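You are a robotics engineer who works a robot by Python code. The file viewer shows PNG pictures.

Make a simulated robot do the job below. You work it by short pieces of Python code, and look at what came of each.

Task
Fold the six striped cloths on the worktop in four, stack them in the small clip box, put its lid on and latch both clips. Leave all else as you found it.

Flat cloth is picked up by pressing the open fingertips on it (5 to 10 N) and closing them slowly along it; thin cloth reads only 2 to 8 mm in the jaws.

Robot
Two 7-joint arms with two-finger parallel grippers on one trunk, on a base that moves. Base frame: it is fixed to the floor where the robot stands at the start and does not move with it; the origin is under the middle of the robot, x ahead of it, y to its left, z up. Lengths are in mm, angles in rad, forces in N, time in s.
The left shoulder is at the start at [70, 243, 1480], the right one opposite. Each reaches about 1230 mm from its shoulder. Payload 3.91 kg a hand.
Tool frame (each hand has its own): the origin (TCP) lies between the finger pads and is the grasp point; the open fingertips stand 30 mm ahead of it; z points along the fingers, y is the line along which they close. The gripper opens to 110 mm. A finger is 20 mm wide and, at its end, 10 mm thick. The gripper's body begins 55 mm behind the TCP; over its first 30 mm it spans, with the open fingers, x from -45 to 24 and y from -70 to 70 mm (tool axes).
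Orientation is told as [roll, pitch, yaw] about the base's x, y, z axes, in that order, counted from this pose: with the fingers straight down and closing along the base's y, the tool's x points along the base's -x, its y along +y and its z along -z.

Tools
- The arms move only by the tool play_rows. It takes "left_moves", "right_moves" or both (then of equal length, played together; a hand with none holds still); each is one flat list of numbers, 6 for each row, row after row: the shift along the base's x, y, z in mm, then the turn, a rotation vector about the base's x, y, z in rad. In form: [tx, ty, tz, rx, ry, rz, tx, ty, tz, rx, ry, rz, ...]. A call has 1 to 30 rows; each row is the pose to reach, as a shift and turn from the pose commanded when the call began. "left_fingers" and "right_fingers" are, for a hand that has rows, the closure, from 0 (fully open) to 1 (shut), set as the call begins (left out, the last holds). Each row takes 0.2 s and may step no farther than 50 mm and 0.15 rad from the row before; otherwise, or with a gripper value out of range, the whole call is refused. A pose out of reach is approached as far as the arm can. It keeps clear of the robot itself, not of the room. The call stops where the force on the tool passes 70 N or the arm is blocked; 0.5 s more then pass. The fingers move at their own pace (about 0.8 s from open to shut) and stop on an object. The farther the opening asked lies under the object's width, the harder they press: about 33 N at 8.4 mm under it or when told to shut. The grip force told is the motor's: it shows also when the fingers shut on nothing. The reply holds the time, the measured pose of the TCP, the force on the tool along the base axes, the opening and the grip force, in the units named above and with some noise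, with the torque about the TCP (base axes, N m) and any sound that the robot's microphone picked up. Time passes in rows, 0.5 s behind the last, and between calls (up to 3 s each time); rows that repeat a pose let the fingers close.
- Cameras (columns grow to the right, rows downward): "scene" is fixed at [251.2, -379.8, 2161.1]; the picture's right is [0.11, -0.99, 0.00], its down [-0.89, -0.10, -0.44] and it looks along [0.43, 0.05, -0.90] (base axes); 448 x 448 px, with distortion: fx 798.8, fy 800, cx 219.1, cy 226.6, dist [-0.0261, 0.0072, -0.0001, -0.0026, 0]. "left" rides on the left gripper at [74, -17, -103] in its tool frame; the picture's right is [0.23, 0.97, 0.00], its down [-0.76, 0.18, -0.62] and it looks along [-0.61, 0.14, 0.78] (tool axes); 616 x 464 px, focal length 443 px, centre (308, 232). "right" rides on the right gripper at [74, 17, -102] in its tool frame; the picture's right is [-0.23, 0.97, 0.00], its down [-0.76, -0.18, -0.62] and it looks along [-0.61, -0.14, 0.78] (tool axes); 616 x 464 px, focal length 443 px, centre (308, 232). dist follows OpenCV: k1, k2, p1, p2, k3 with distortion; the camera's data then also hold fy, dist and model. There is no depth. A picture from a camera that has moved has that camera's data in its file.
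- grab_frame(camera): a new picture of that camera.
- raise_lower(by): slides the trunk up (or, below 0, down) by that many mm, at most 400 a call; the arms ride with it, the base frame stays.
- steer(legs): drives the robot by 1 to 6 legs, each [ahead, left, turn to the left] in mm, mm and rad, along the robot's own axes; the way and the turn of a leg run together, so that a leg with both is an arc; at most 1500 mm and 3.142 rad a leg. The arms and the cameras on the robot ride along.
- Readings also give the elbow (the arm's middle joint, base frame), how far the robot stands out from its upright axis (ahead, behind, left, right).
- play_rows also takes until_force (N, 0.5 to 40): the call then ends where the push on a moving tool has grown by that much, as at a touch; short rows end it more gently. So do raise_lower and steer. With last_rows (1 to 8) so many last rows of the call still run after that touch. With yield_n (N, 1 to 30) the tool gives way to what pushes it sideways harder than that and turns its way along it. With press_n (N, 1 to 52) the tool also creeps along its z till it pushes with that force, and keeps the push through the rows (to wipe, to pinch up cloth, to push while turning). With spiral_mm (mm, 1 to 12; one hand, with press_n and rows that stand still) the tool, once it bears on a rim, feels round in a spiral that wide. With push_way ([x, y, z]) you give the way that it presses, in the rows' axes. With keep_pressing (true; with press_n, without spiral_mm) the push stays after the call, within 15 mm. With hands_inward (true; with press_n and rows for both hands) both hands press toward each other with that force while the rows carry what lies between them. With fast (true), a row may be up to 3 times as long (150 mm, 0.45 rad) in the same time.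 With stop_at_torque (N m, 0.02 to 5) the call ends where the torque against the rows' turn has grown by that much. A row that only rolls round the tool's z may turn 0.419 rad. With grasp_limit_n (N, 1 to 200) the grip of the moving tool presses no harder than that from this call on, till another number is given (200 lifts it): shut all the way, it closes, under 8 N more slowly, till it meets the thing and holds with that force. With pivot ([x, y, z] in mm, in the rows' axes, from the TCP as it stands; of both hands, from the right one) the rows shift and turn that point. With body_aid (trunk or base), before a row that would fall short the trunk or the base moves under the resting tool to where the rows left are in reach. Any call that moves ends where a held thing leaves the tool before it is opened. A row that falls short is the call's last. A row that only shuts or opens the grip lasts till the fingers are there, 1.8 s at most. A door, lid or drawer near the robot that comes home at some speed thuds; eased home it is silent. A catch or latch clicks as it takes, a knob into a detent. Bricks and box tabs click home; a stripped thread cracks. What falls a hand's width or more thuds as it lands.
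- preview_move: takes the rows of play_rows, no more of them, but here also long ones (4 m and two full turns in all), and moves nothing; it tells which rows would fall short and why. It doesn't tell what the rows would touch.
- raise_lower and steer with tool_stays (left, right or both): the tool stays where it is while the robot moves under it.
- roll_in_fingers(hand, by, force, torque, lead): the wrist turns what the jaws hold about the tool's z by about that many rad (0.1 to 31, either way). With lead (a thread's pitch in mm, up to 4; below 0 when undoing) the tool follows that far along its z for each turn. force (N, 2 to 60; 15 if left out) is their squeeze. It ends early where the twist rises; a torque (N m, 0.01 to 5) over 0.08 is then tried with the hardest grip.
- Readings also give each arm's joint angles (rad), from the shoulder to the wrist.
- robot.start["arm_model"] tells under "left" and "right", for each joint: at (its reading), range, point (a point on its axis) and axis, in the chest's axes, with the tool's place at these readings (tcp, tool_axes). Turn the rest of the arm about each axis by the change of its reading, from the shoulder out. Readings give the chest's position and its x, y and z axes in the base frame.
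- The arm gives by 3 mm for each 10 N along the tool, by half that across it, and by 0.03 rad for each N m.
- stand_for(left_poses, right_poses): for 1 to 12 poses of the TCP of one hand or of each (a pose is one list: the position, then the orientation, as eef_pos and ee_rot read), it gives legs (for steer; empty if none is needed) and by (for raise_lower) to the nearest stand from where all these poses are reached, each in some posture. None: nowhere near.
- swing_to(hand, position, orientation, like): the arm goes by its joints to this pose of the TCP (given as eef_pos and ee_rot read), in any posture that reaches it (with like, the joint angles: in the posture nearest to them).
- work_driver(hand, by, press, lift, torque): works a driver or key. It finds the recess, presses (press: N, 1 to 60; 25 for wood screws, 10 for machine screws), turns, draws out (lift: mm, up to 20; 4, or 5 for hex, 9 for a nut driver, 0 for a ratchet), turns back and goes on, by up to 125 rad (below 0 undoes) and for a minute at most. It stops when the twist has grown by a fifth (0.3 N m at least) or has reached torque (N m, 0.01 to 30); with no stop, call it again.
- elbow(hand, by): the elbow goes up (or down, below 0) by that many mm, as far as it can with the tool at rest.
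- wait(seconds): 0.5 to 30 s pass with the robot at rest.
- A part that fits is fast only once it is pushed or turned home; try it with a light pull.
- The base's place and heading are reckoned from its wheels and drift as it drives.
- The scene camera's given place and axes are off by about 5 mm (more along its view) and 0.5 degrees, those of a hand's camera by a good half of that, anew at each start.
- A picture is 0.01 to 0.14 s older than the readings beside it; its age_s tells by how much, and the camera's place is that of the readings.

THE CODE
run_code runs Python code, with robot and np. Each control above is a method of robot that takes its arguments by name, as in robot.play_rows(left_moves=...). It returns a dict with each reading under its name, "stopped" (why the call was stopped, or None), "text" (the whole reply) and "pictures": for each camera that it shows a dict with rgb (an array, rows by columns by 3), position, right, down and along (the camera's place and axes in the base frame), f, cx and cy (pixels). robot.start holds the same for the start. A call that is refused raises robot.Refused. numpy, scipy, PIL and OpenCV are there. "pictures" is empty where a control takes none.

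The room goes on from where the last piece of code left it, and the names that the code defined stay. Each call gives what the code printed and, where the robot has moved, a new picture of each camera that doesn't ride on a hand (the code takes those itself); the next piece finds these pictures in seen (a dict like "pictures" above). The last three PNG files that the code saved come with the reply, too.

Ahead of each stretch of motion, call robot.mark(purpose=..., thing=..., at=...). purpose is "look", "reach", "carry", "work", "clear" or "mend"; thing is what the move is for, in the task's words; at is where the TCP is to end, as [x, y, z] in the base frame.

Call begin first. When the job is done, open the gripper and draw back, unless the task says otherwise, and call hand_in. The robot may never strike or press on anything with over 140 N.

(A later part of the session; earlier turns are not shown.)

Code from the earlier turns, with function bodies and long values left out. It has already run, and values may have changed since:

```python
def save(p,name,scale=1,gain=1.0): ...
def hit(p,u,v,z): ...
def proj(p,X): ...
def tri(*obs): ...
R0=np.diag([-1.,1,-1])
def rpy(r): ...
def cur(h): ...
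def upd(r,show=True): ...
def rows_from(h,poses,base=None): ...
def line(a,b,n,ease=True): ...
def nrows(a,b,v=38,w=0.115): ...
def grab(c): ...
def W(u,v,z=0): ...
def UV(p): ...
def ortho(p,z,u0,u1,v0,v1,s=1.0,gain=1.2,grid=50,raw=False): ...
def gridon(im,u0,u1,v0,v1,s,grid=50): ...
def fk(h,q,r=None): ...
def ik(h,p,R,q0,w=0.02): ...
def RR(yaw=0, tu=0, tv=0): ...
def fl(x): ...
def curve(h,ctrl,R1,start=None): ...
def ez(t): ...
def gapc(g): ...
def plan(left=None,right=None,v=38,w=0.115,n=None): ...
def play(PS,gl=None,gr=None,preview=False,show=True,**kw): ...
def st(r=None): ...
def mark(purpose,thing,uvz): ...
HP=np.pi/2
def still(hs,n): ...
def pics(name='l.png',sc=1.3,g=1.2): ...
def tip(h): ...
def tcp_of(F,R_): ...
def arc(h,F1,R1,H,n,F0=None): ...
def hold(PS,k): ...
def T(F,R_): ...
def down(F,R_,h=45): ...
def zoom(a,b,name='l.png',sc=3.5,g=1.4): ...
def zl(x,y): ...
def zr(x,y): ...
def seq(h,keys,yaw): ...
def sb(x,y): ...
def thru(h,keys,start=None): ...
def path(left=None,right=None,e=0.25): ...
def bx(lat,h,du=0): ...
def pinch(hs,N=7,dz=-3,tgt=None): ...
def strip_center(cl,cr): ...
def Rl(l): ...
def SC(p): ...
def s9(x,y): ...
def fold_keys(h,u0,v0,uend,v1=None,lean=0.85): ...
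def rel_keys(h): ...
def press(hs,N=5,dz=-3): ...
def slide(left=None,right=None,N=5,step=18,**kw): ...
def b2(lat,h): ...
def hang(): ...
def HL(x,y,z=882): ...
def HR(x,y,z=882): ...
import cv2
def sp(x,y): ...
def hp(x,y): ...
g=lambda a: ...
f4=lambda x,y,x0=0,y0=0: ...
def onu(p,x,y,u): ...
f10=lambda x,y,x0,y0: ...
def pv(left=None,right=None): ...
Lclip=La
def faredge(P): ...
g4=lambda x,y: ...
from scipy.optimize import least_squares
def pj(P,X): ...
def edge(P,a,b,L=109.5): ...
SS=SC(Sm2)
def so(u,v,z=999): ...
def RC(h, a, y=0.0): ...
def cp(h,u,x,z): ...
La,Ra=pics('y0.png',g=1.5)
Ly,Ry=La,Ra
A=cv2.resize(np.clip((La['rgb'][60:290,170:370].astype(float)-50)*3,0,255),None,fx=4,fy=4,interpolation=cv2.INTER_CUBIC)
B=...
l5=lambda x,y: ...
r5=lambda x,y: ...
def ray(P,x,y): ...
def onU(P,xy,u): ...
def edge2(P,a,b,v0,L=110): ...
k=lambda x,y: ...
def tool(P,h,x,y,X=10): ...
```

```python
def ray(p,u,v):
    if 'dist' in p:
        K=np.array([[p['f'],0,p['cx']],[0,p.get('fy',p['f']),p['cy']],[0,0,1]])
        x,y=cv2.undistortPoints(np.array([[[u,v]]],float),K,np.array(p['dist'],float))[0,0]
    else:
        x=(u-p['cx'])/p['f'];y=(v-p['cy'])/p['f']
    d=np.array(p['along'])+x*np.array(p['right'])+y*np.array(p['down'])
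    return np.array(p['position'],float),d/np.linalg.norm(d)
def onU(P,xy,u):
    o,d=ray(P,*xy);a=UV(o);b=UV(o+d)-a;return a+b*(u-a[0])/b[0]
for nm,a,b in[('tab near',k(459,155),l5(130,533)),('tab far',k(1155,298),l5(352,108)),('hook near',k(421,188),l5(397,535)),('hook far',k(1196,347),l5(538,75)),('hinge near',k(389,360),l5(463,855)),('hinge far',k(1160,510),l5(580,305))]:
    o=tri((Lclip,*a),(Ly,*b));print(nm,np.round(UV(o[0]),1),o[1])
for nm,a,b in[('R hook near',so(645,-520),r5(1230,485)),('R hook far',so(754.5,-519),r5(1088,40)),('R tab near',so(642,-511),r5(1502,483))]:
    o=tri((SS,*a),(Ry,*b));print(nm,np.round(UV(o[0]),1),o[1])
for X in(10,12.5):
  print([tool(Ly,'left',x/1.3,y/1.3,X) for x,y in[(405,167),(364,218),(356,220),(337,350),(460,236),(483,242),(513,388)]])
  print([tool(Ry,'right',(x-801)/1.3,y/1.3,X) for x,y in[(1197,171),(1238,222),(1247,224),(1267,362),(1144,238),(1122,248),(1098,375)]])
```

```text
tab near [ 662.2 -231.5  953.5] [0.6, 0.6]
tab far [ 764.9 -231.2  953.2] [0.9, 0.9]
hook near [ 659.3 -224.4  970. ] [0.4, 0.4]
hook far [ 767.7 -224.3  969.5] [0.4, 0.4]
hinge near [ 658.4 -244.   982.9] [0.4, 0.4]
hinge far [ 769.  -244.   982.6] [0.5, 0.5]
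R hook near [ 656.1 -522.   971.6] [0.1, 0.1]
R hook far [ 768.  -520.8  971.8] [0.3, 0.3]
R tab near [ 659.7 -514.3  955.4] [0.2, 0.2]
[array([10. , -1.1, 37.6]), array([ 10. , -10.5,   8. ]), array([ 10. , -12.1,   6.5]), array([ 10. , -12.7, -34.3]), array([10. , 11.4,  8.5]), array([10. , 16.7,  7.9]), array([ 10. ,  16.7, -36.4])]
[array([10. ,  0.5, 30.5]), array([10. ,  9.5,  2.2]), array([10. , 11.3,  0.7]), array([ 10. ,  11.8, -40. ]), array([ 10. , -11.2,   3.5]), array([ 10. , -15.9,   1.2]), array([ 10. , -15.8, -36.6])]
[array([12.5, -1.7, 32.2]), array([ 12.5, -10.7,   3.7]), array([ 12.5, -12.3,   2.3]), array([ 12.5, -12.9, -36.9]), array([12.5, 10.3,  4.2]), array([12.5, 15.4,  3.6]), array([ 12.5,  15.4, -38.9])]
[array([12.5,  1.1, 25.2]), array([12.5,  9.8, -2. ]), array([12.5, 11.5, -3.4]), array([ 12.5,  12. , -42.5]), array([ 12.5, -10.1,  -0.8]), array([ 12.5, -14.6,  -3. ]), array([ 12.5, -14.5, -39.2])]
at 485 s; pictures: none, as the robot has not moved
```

```python
HV={'left':-247.,'right':-500.5};HZ=983.5
KK=[(662,-4,-42,1.24,.12,12),(680,-4,-40.5,1.24,.12,9),(680,9,-39,1.24,.12,8),(680,19,-33,1.24,.12,8),(681,27,-22,1.23,.11,8),(684,29,-9,1.2,.09,8),(689,27,3,1.14,.07,8),(695,23,13,1.07,.04,7),(698,21,17,1.03,.03,6)]
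PS=path(**{h:[(cp(h,u,x,z),RC(h,a,y),s) for u,x,z,a,y,s in KK] for h in('left','right')},e=0.15)
print(len(PS['left']))
mark('work','clips of the small box',tuple(UV(PS['right'][-1][0])))
t=play(PS,preview=True)
if 'every row' in t:
    r=play(PS);print(tip('left'),tip('right'));print([l for l in r['text'].split('\n') if 'sound' in l or 'click' in l or 'heard' in l])
La,Ra=pics('y3.png',g=1.3)
```

```text
15
every row is in reach
t=488.9 stop=None
  left uvz [ 672.8 -226.1 1015.9] rot [1.031, -0.005, -1.602] F [0.  0.2 0.8] gap 0.0 gf 25.9 elb [ 613.  276. 1128.]
  right uvz [ 671.7 -522.4 1015.8] rot [-1.039, 0.002, 1.604] F [ 0.7 -1.2  0.6] gap 0.0 gf 8.2 elb [ 176. -604. 1491.]
heard click, click
[ 698.5 -227.  1000.5] [ 697.5 -521.5 1000.6]
['heard: click, click']
at 489 s; pictures: scene, y3.png
```

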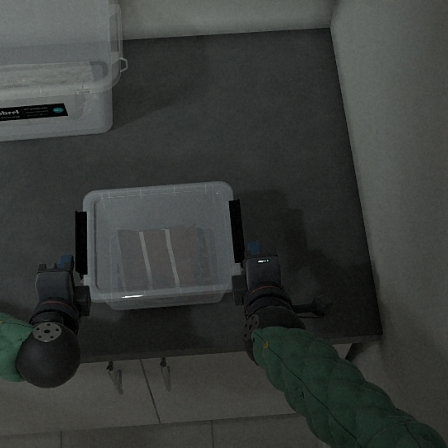

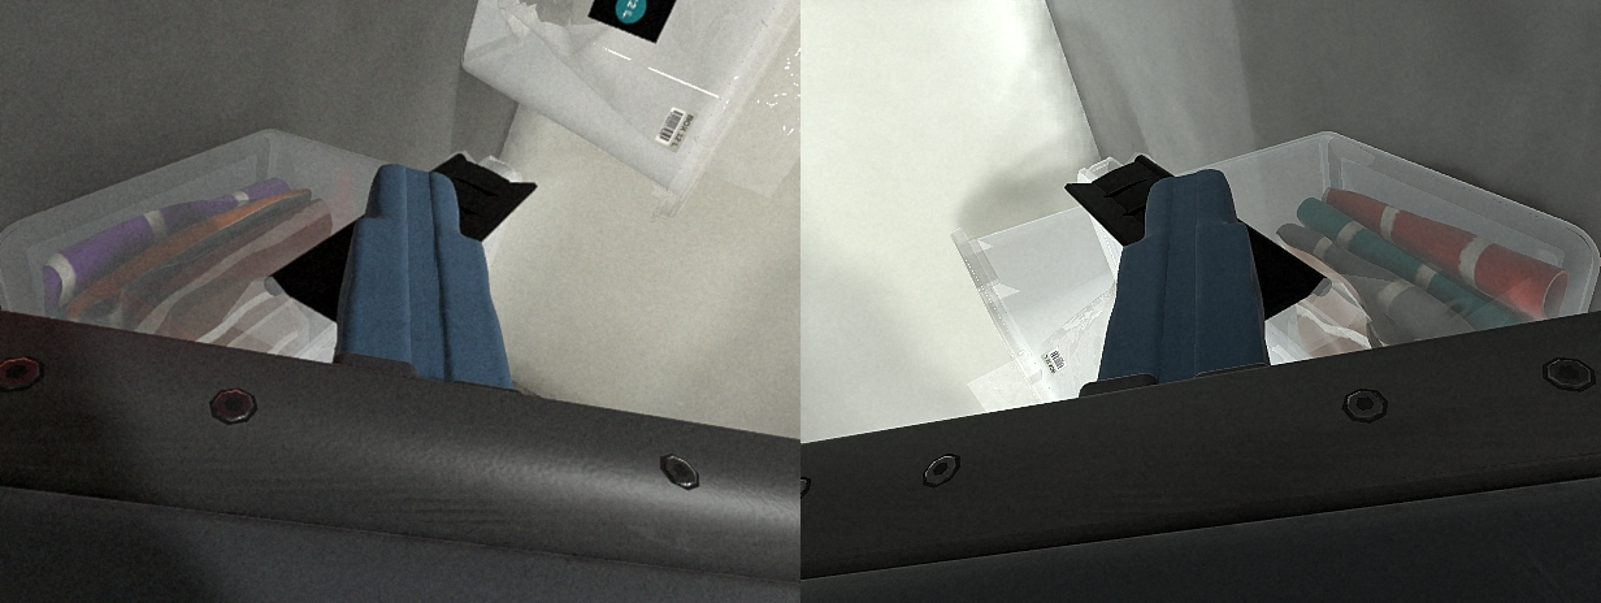

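```python
S=grab('scene');Sm3=dict(S);Sm3['rgb']=np.mean([grab('scene')['rgb'].astype(float) for _ in range(4)],0).astype(np.uint8)
save(ortho(SC(Sm3),1002,590,850,-550,-200,3.6,2.0,grid=20),'y4s.png')
A=cv2.resize(np.clip((La['rgb'][90:270,190:430]/255.)**0.6*300,0,255),None,fx=3.3,fy=3.3,interpolation=cv2.INTER_CUBIC)
B=cv2.resize(np.clip((Ra['rgb'][90:270,185:425]/255.)**0.6*255,0,255),None,fx=3.3,fy=3.3,interpolation=cv2.INTER_CUBIC)
save(np.clip(np.hstack([A,B]),0,255).astype(np.uint8),'y4.png')
```

```text
at 489 s; pictures: y4s.png, y4.png
```

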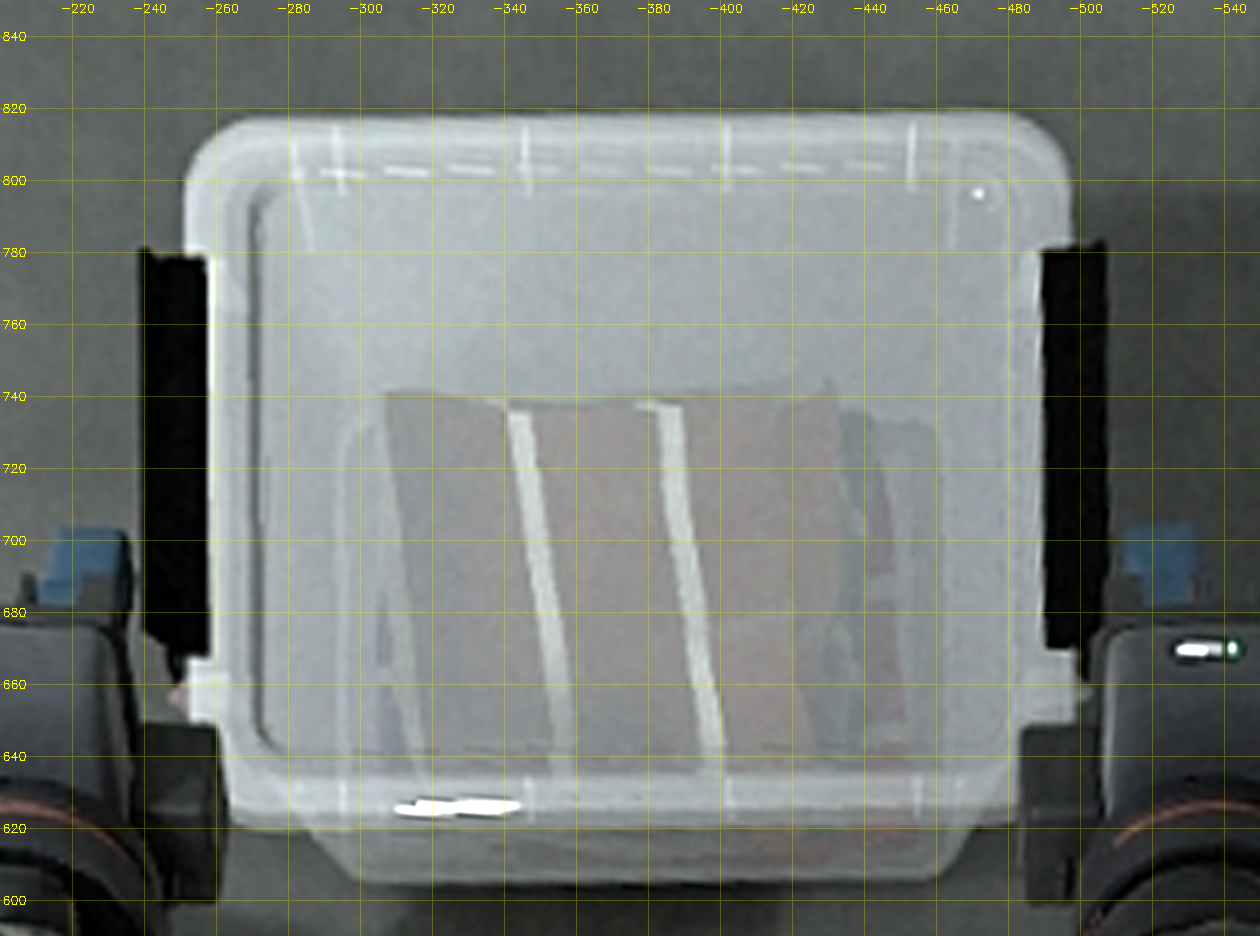

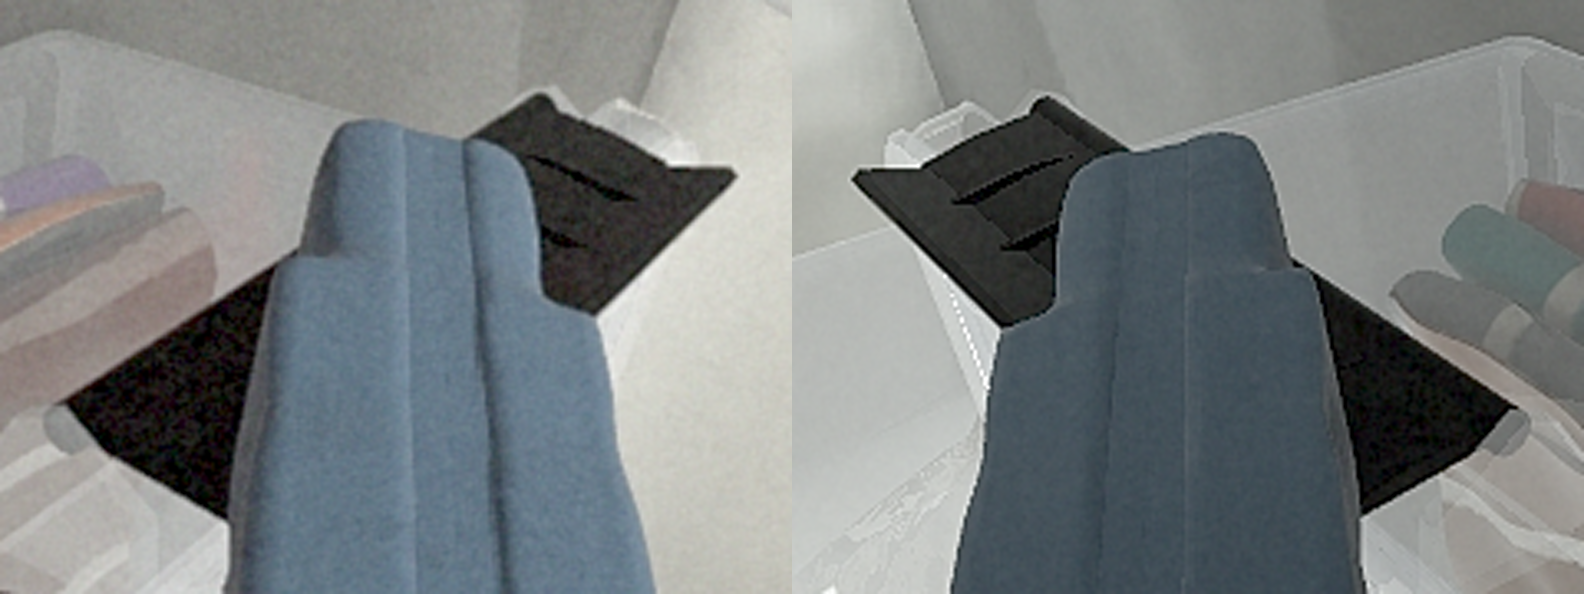

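```python
l=tip('left');rr=tip('right')
PS={'left':[(tcp_of(np.array((l[0],l[1]-d,l[2]+1)),RC('left',1.03,.03)),RC('left',1.03,.03)) for d in(2,4,6,7.5,9,10.5,12)],
    'right':[(tcp_of(np.array((rr[0],rr[1]+d*1.1,rr[2]+1)),RC('right',1.03,.03)),RC('right',1.03,.03)) for d in(2,4,6,7.5,9,10.5,12)]}
r=play(PS,until_force=10);print(tip('left'),tip('right'))
La,Ra=pics('y5.png',g=1.3)
S=grab('scene');Sm4=dict(S);Sm4['rgb']=np.mean([grab('scene')['rgb'].astype(float) for _ in range(4)],0).astype(np.uint8)
save(ortho(SC(Sm4),1002,590,850,-550,-200,3.6,2.0,grid=20),'y5s.png')
```

```text
t=490.6 stop=stopped in row 6 (right hand): the force on the tool changed by as much as was asked; the commanded pose now lies on the row's line, as far along as the tool got
  left uvz [ 673.7 -230.9 1016.5] rot [1.031, -0.002, -1.6] F [0.3 2.6 0.2] gap 0.0 gf 25.5 elb [ 611.  271. 1128.]
  right uvz [ 671.9 -516.1 1017. ] rot [-1.028, 0.0, 1.595] F [ 0.7 -3.3  1. ] gap 0.0 gf 7.7 elb [ 177. -604. 1491.]
[ 699.5 -231.7 1001.1] [ 697.6 -515.5 1001.5]
at 491 s; pictures: scene, y5.png, y5s.png
```

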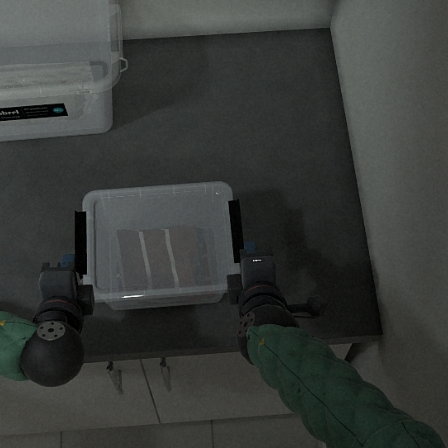

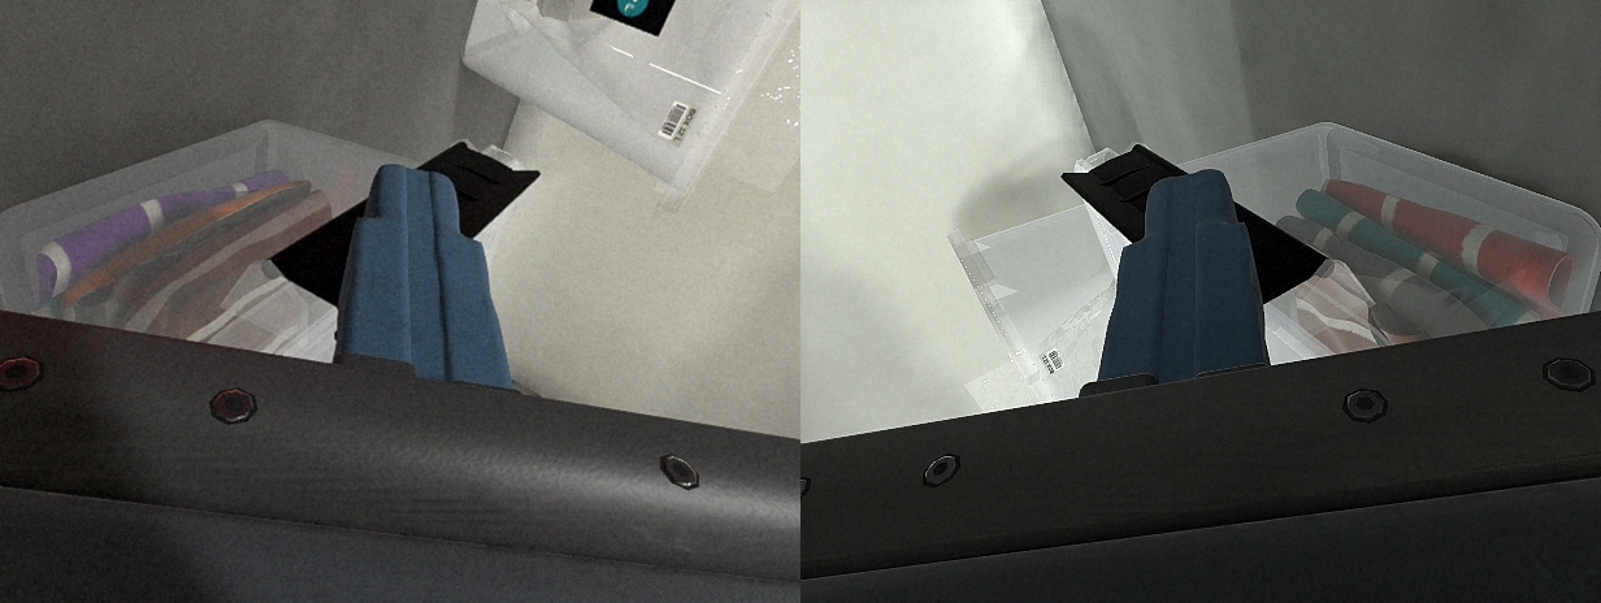

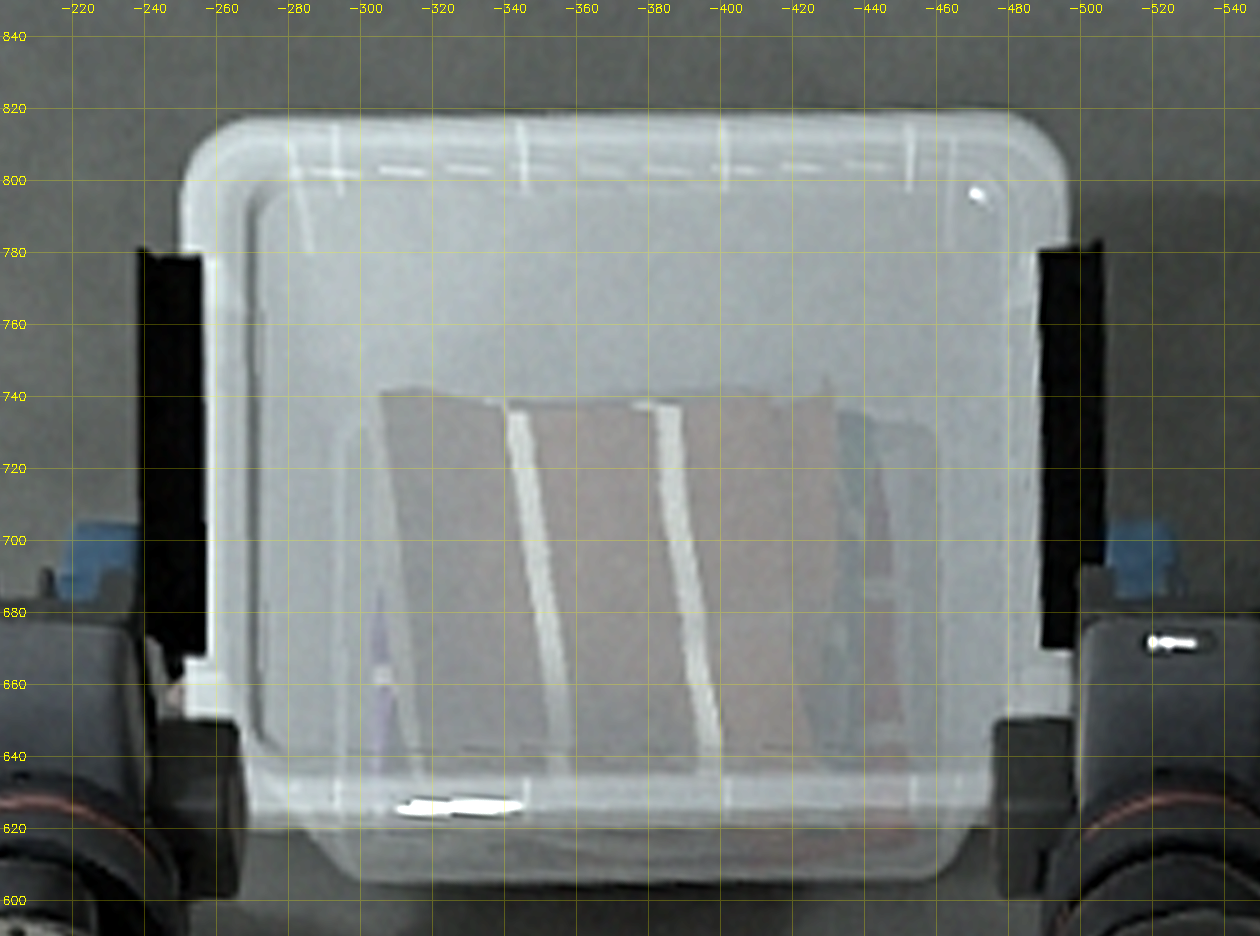

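```python
l=tip('left');rr=tip('right')
RPu=RR(-HP,tv=.7)
KL=[((l[0],l[1]+12,l[2]+2),RC('left',1.0,.05),8),((712,-200,1004),RR(-HP,tu=-.5,tv=.38),20),((723,-198,993),RPu,20)]
KR=[((rr[0],rr[1]-12,rr[2]+3),RC('right',1.0,.03),8),((665,-535,1045),RC('right',.9,.03),18),((590,-528,1095),RC('right',.72,0),18)]
PS=path(left=KL,right=KR);print(len(PS['left']))
t1=play(PS,preview=True)
t2=pv(left=[k[:2] for k in KL]+[((723,-235,992),RPu),((718,-335,992),RPu),((713,-436,992),RPu)],right=[k[:2] for k in KR]+[((540,-520,1120),RC('right',.6,0))]*3)
```

```text
13
every row is in reach
every row is in reach
at 491 s; pictures: scene
```

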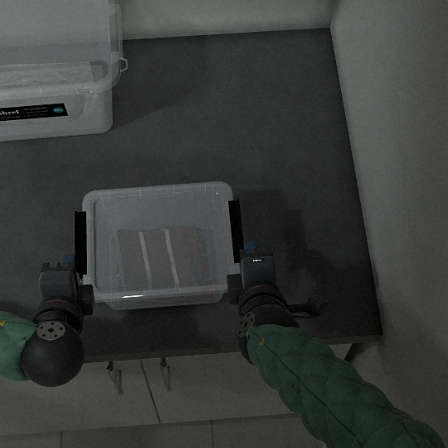

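```python
mark('reach','small clip box',T((723,-198,993),RPu))
r=play(PS)
mark('carry','small clip box',T((713,-434,992),RPu))
PS=path(left=[((723,-226,992),RPu,10),((723,-244,992),RPu,8),((721,-285,992),RPu,18),((715,-395,992),RPu,22),((713,-434,992),RPu,12)],e=0.15)
n=len(PS['left'])
PR=plan(right=([T((545,-520,1120),RC('right',.62,0))],RC('right',.62,0)),n=4)['right']
PS['right']=PR+[PR[-1]]*(n-4)
print(n)
r=play(PS,gl=60,gr=110)
print(tip('left'))
La,Ra=pics('z0.png',g=1.3)
```

```text
t=494.4 stop=None
  left uvz [ 721.9 -178.1 1016.6] rot [0.005, -0.7, -1.571] F [0.  0.2 0.7] gap 0.0 gf 25.0 elb [ 583.  424. 1072.]
  right uvz [ 569.7 -528.4 1118.2] rot [-0.716, -0.005, 1.574] F [ 0.5 -1.1  0.5] gap 0.0 gf 8.2 elb [ 134. -567. 1663.]
16
t=499.1 stop=None
  left uvz [ 713.1 -415.4 1013.9] rot [0.0, -0.696, -1.571] F [-0.1  0.4  0.6] gap 60.0 gf 0.0 elb [ 641.  211. 1199.]
  right uvz [ 528.1 -520.1 1143.9] rot [-0.62, 0.003, 1.573] F [ 0.9 -0.9  0.4] gap 110.0 gf 0.0 elb [ 140. -541. 1726.]
[ 713.1 -434.6  990.9]
at 499 s; pictures: scene, z0.png
```

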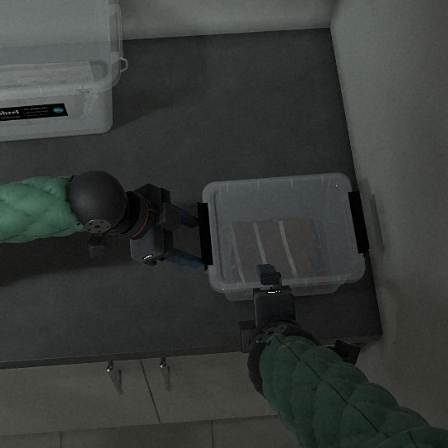

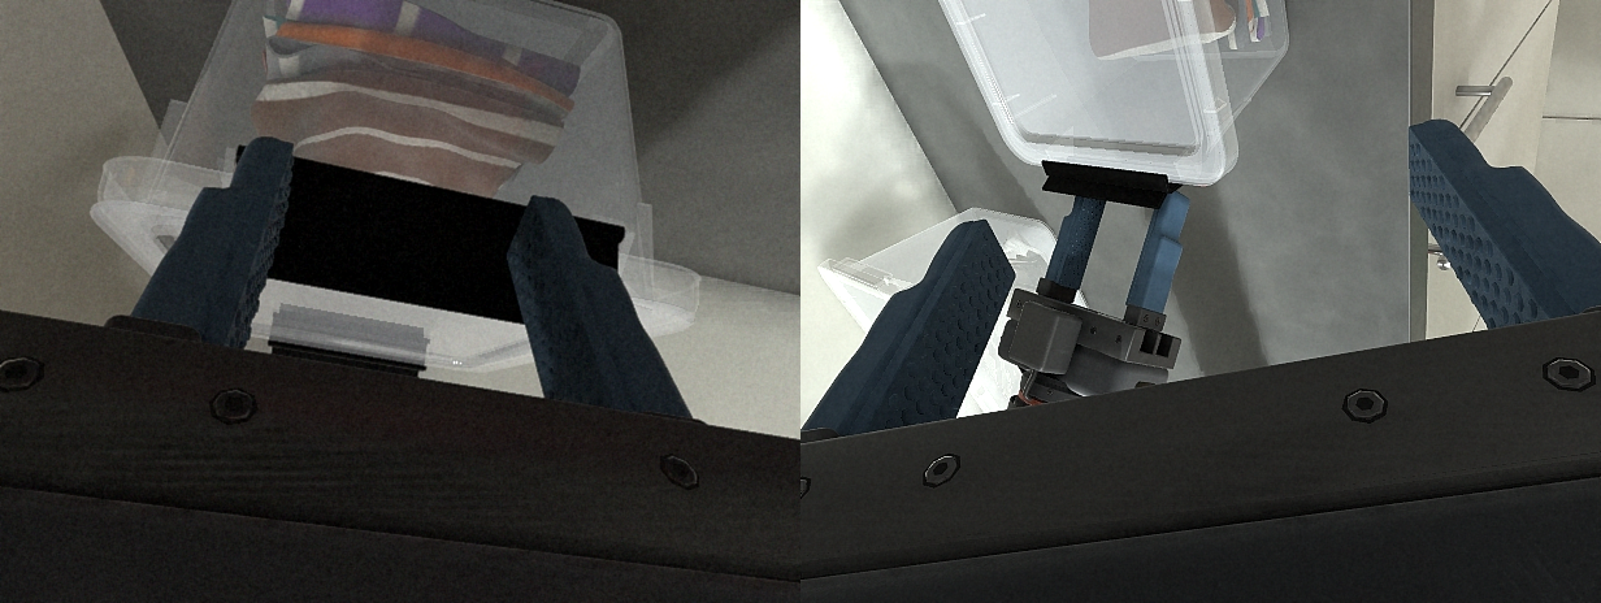

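```python
Lz=La
mark('clear','small clip box',T((680,-200,1110),RR(-HP,tv=.45)))
PS=path(left=[((713,-405,996),RPu,14),((700,-310,1050),RR(-HP,tv=.6),32),((680,-200,1110),RR(-HP,tv=.45),32)])
r=play(PS,gl=110)
S=grab('scene');Sm5=dict(S);Sm5['rgb']=np.mean([grab('scene')['rgb'].astype(float) for _ in range(4)],0).astype(np.uint8)
save(ortho(SC(Sm5),1002,590,850,-750,-400,3.2,2.0,grid=20),'z1s.png')
save(np.clip((Lz['rgb'][0:170,170:480].astype(float)-55)*3.2,0,255).astype(np.uint8),'z1l.png',4.6)
La,Ra=pics('z1.png',g=1.3)
```

```text
t=501.9 stop=None
  left uvz [ 679.9 -187.2 1137.8] rot [-0.005, -0.454, -1.571] F [-0.3  0.5  0.9] gap 110.0 gf 0.1 elb [ 723.  399. 1257.]
  right uvz [ 528.5 -520.6 1143.4] rot [-0.62, 0.003, 1.573] F [ 0.7 -0.8  0.5] gap 110.0 gf 0.2 elb [ 139. -542. 1724.]
at 502 s; pictures: scene, z1s.png, z1l.png, z1.png
```

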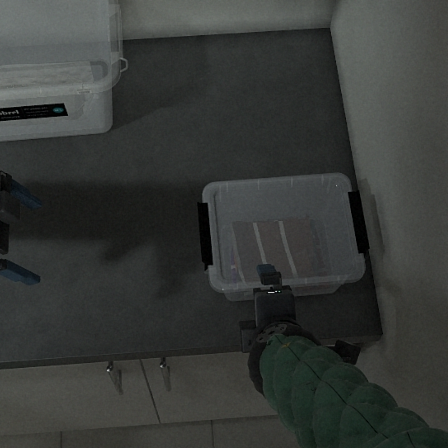

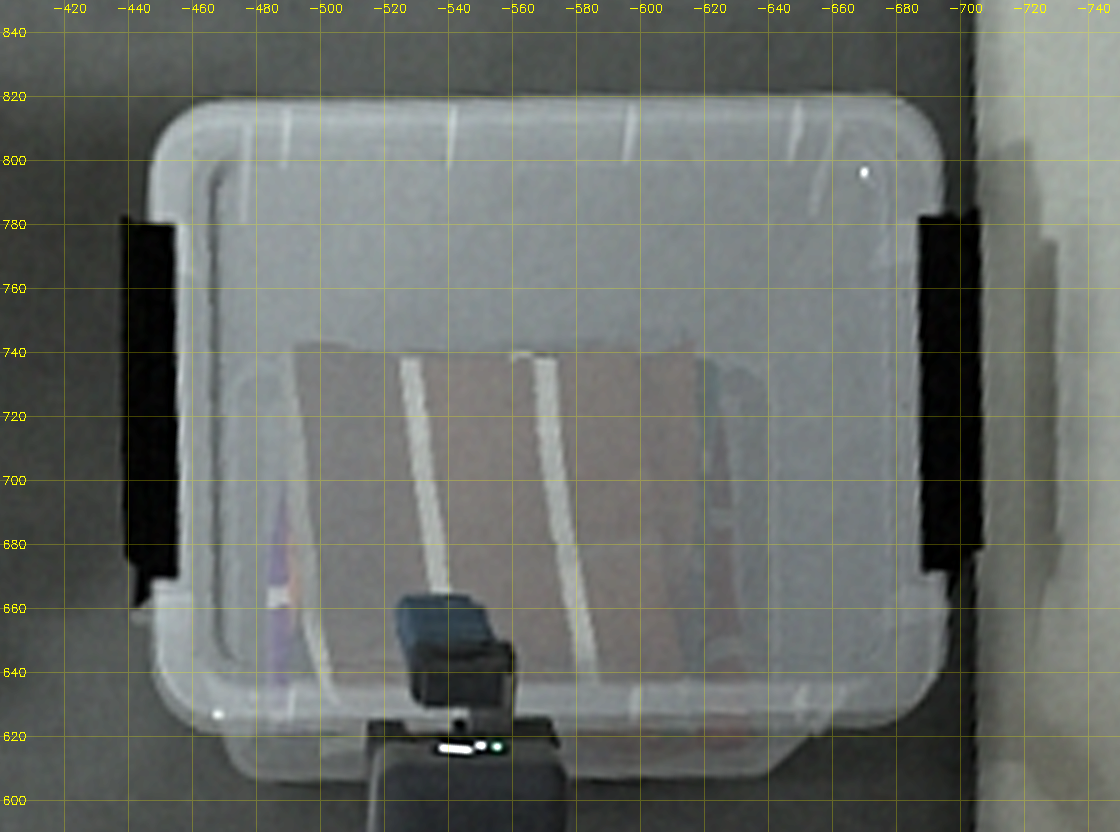

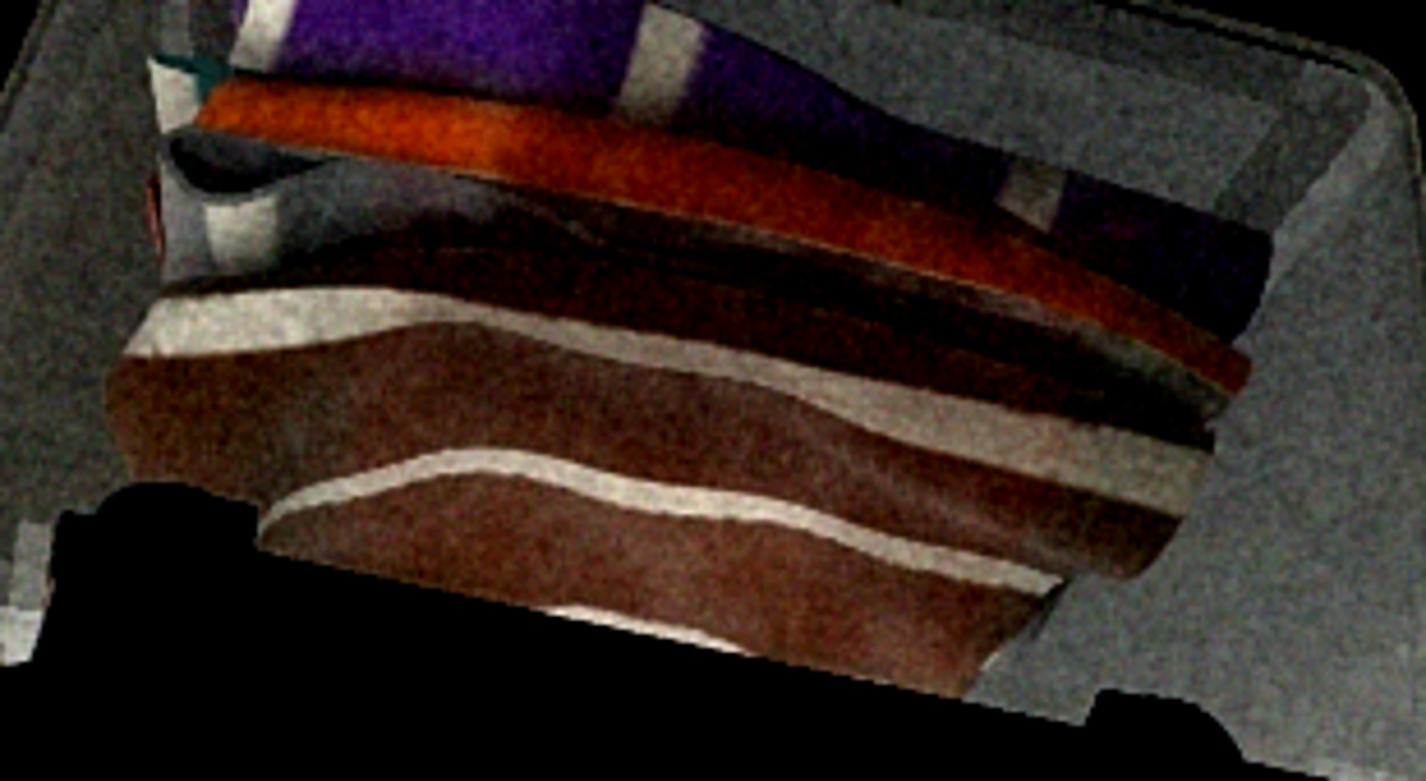

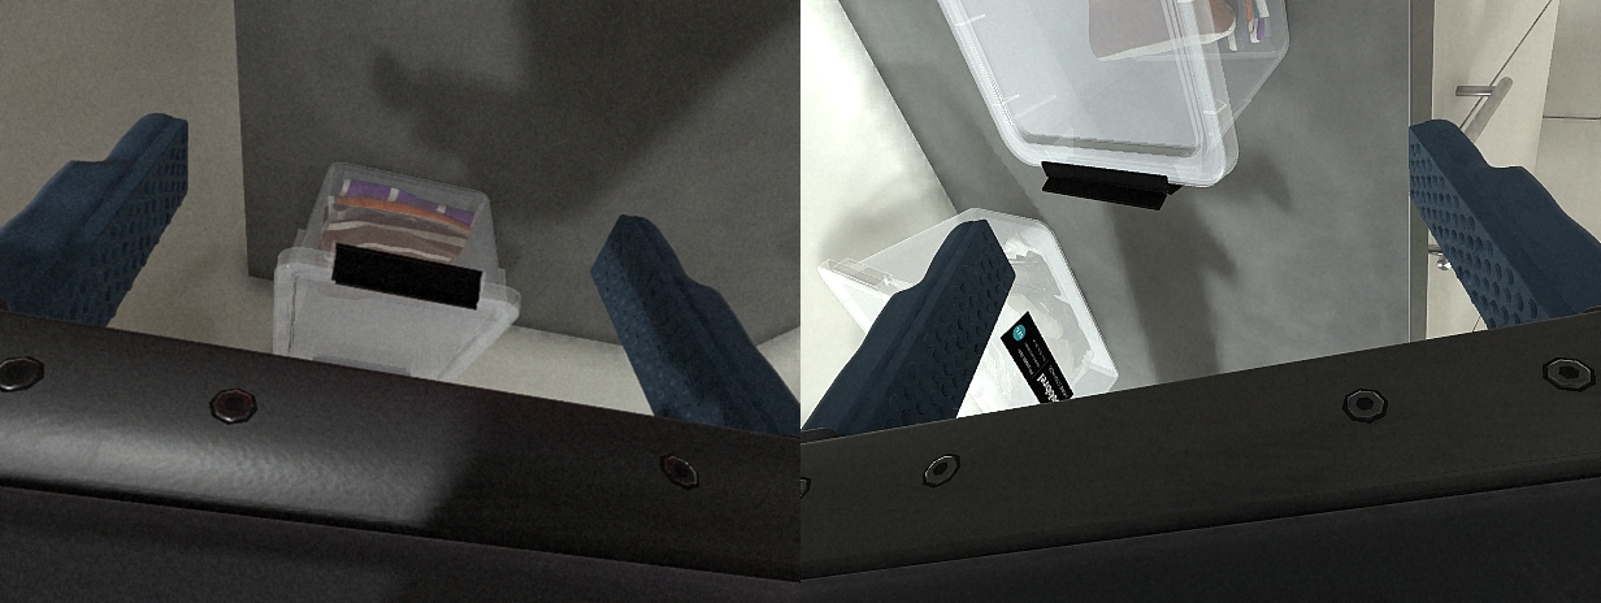

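Request:
hand_in()

```text
Handed in.
```

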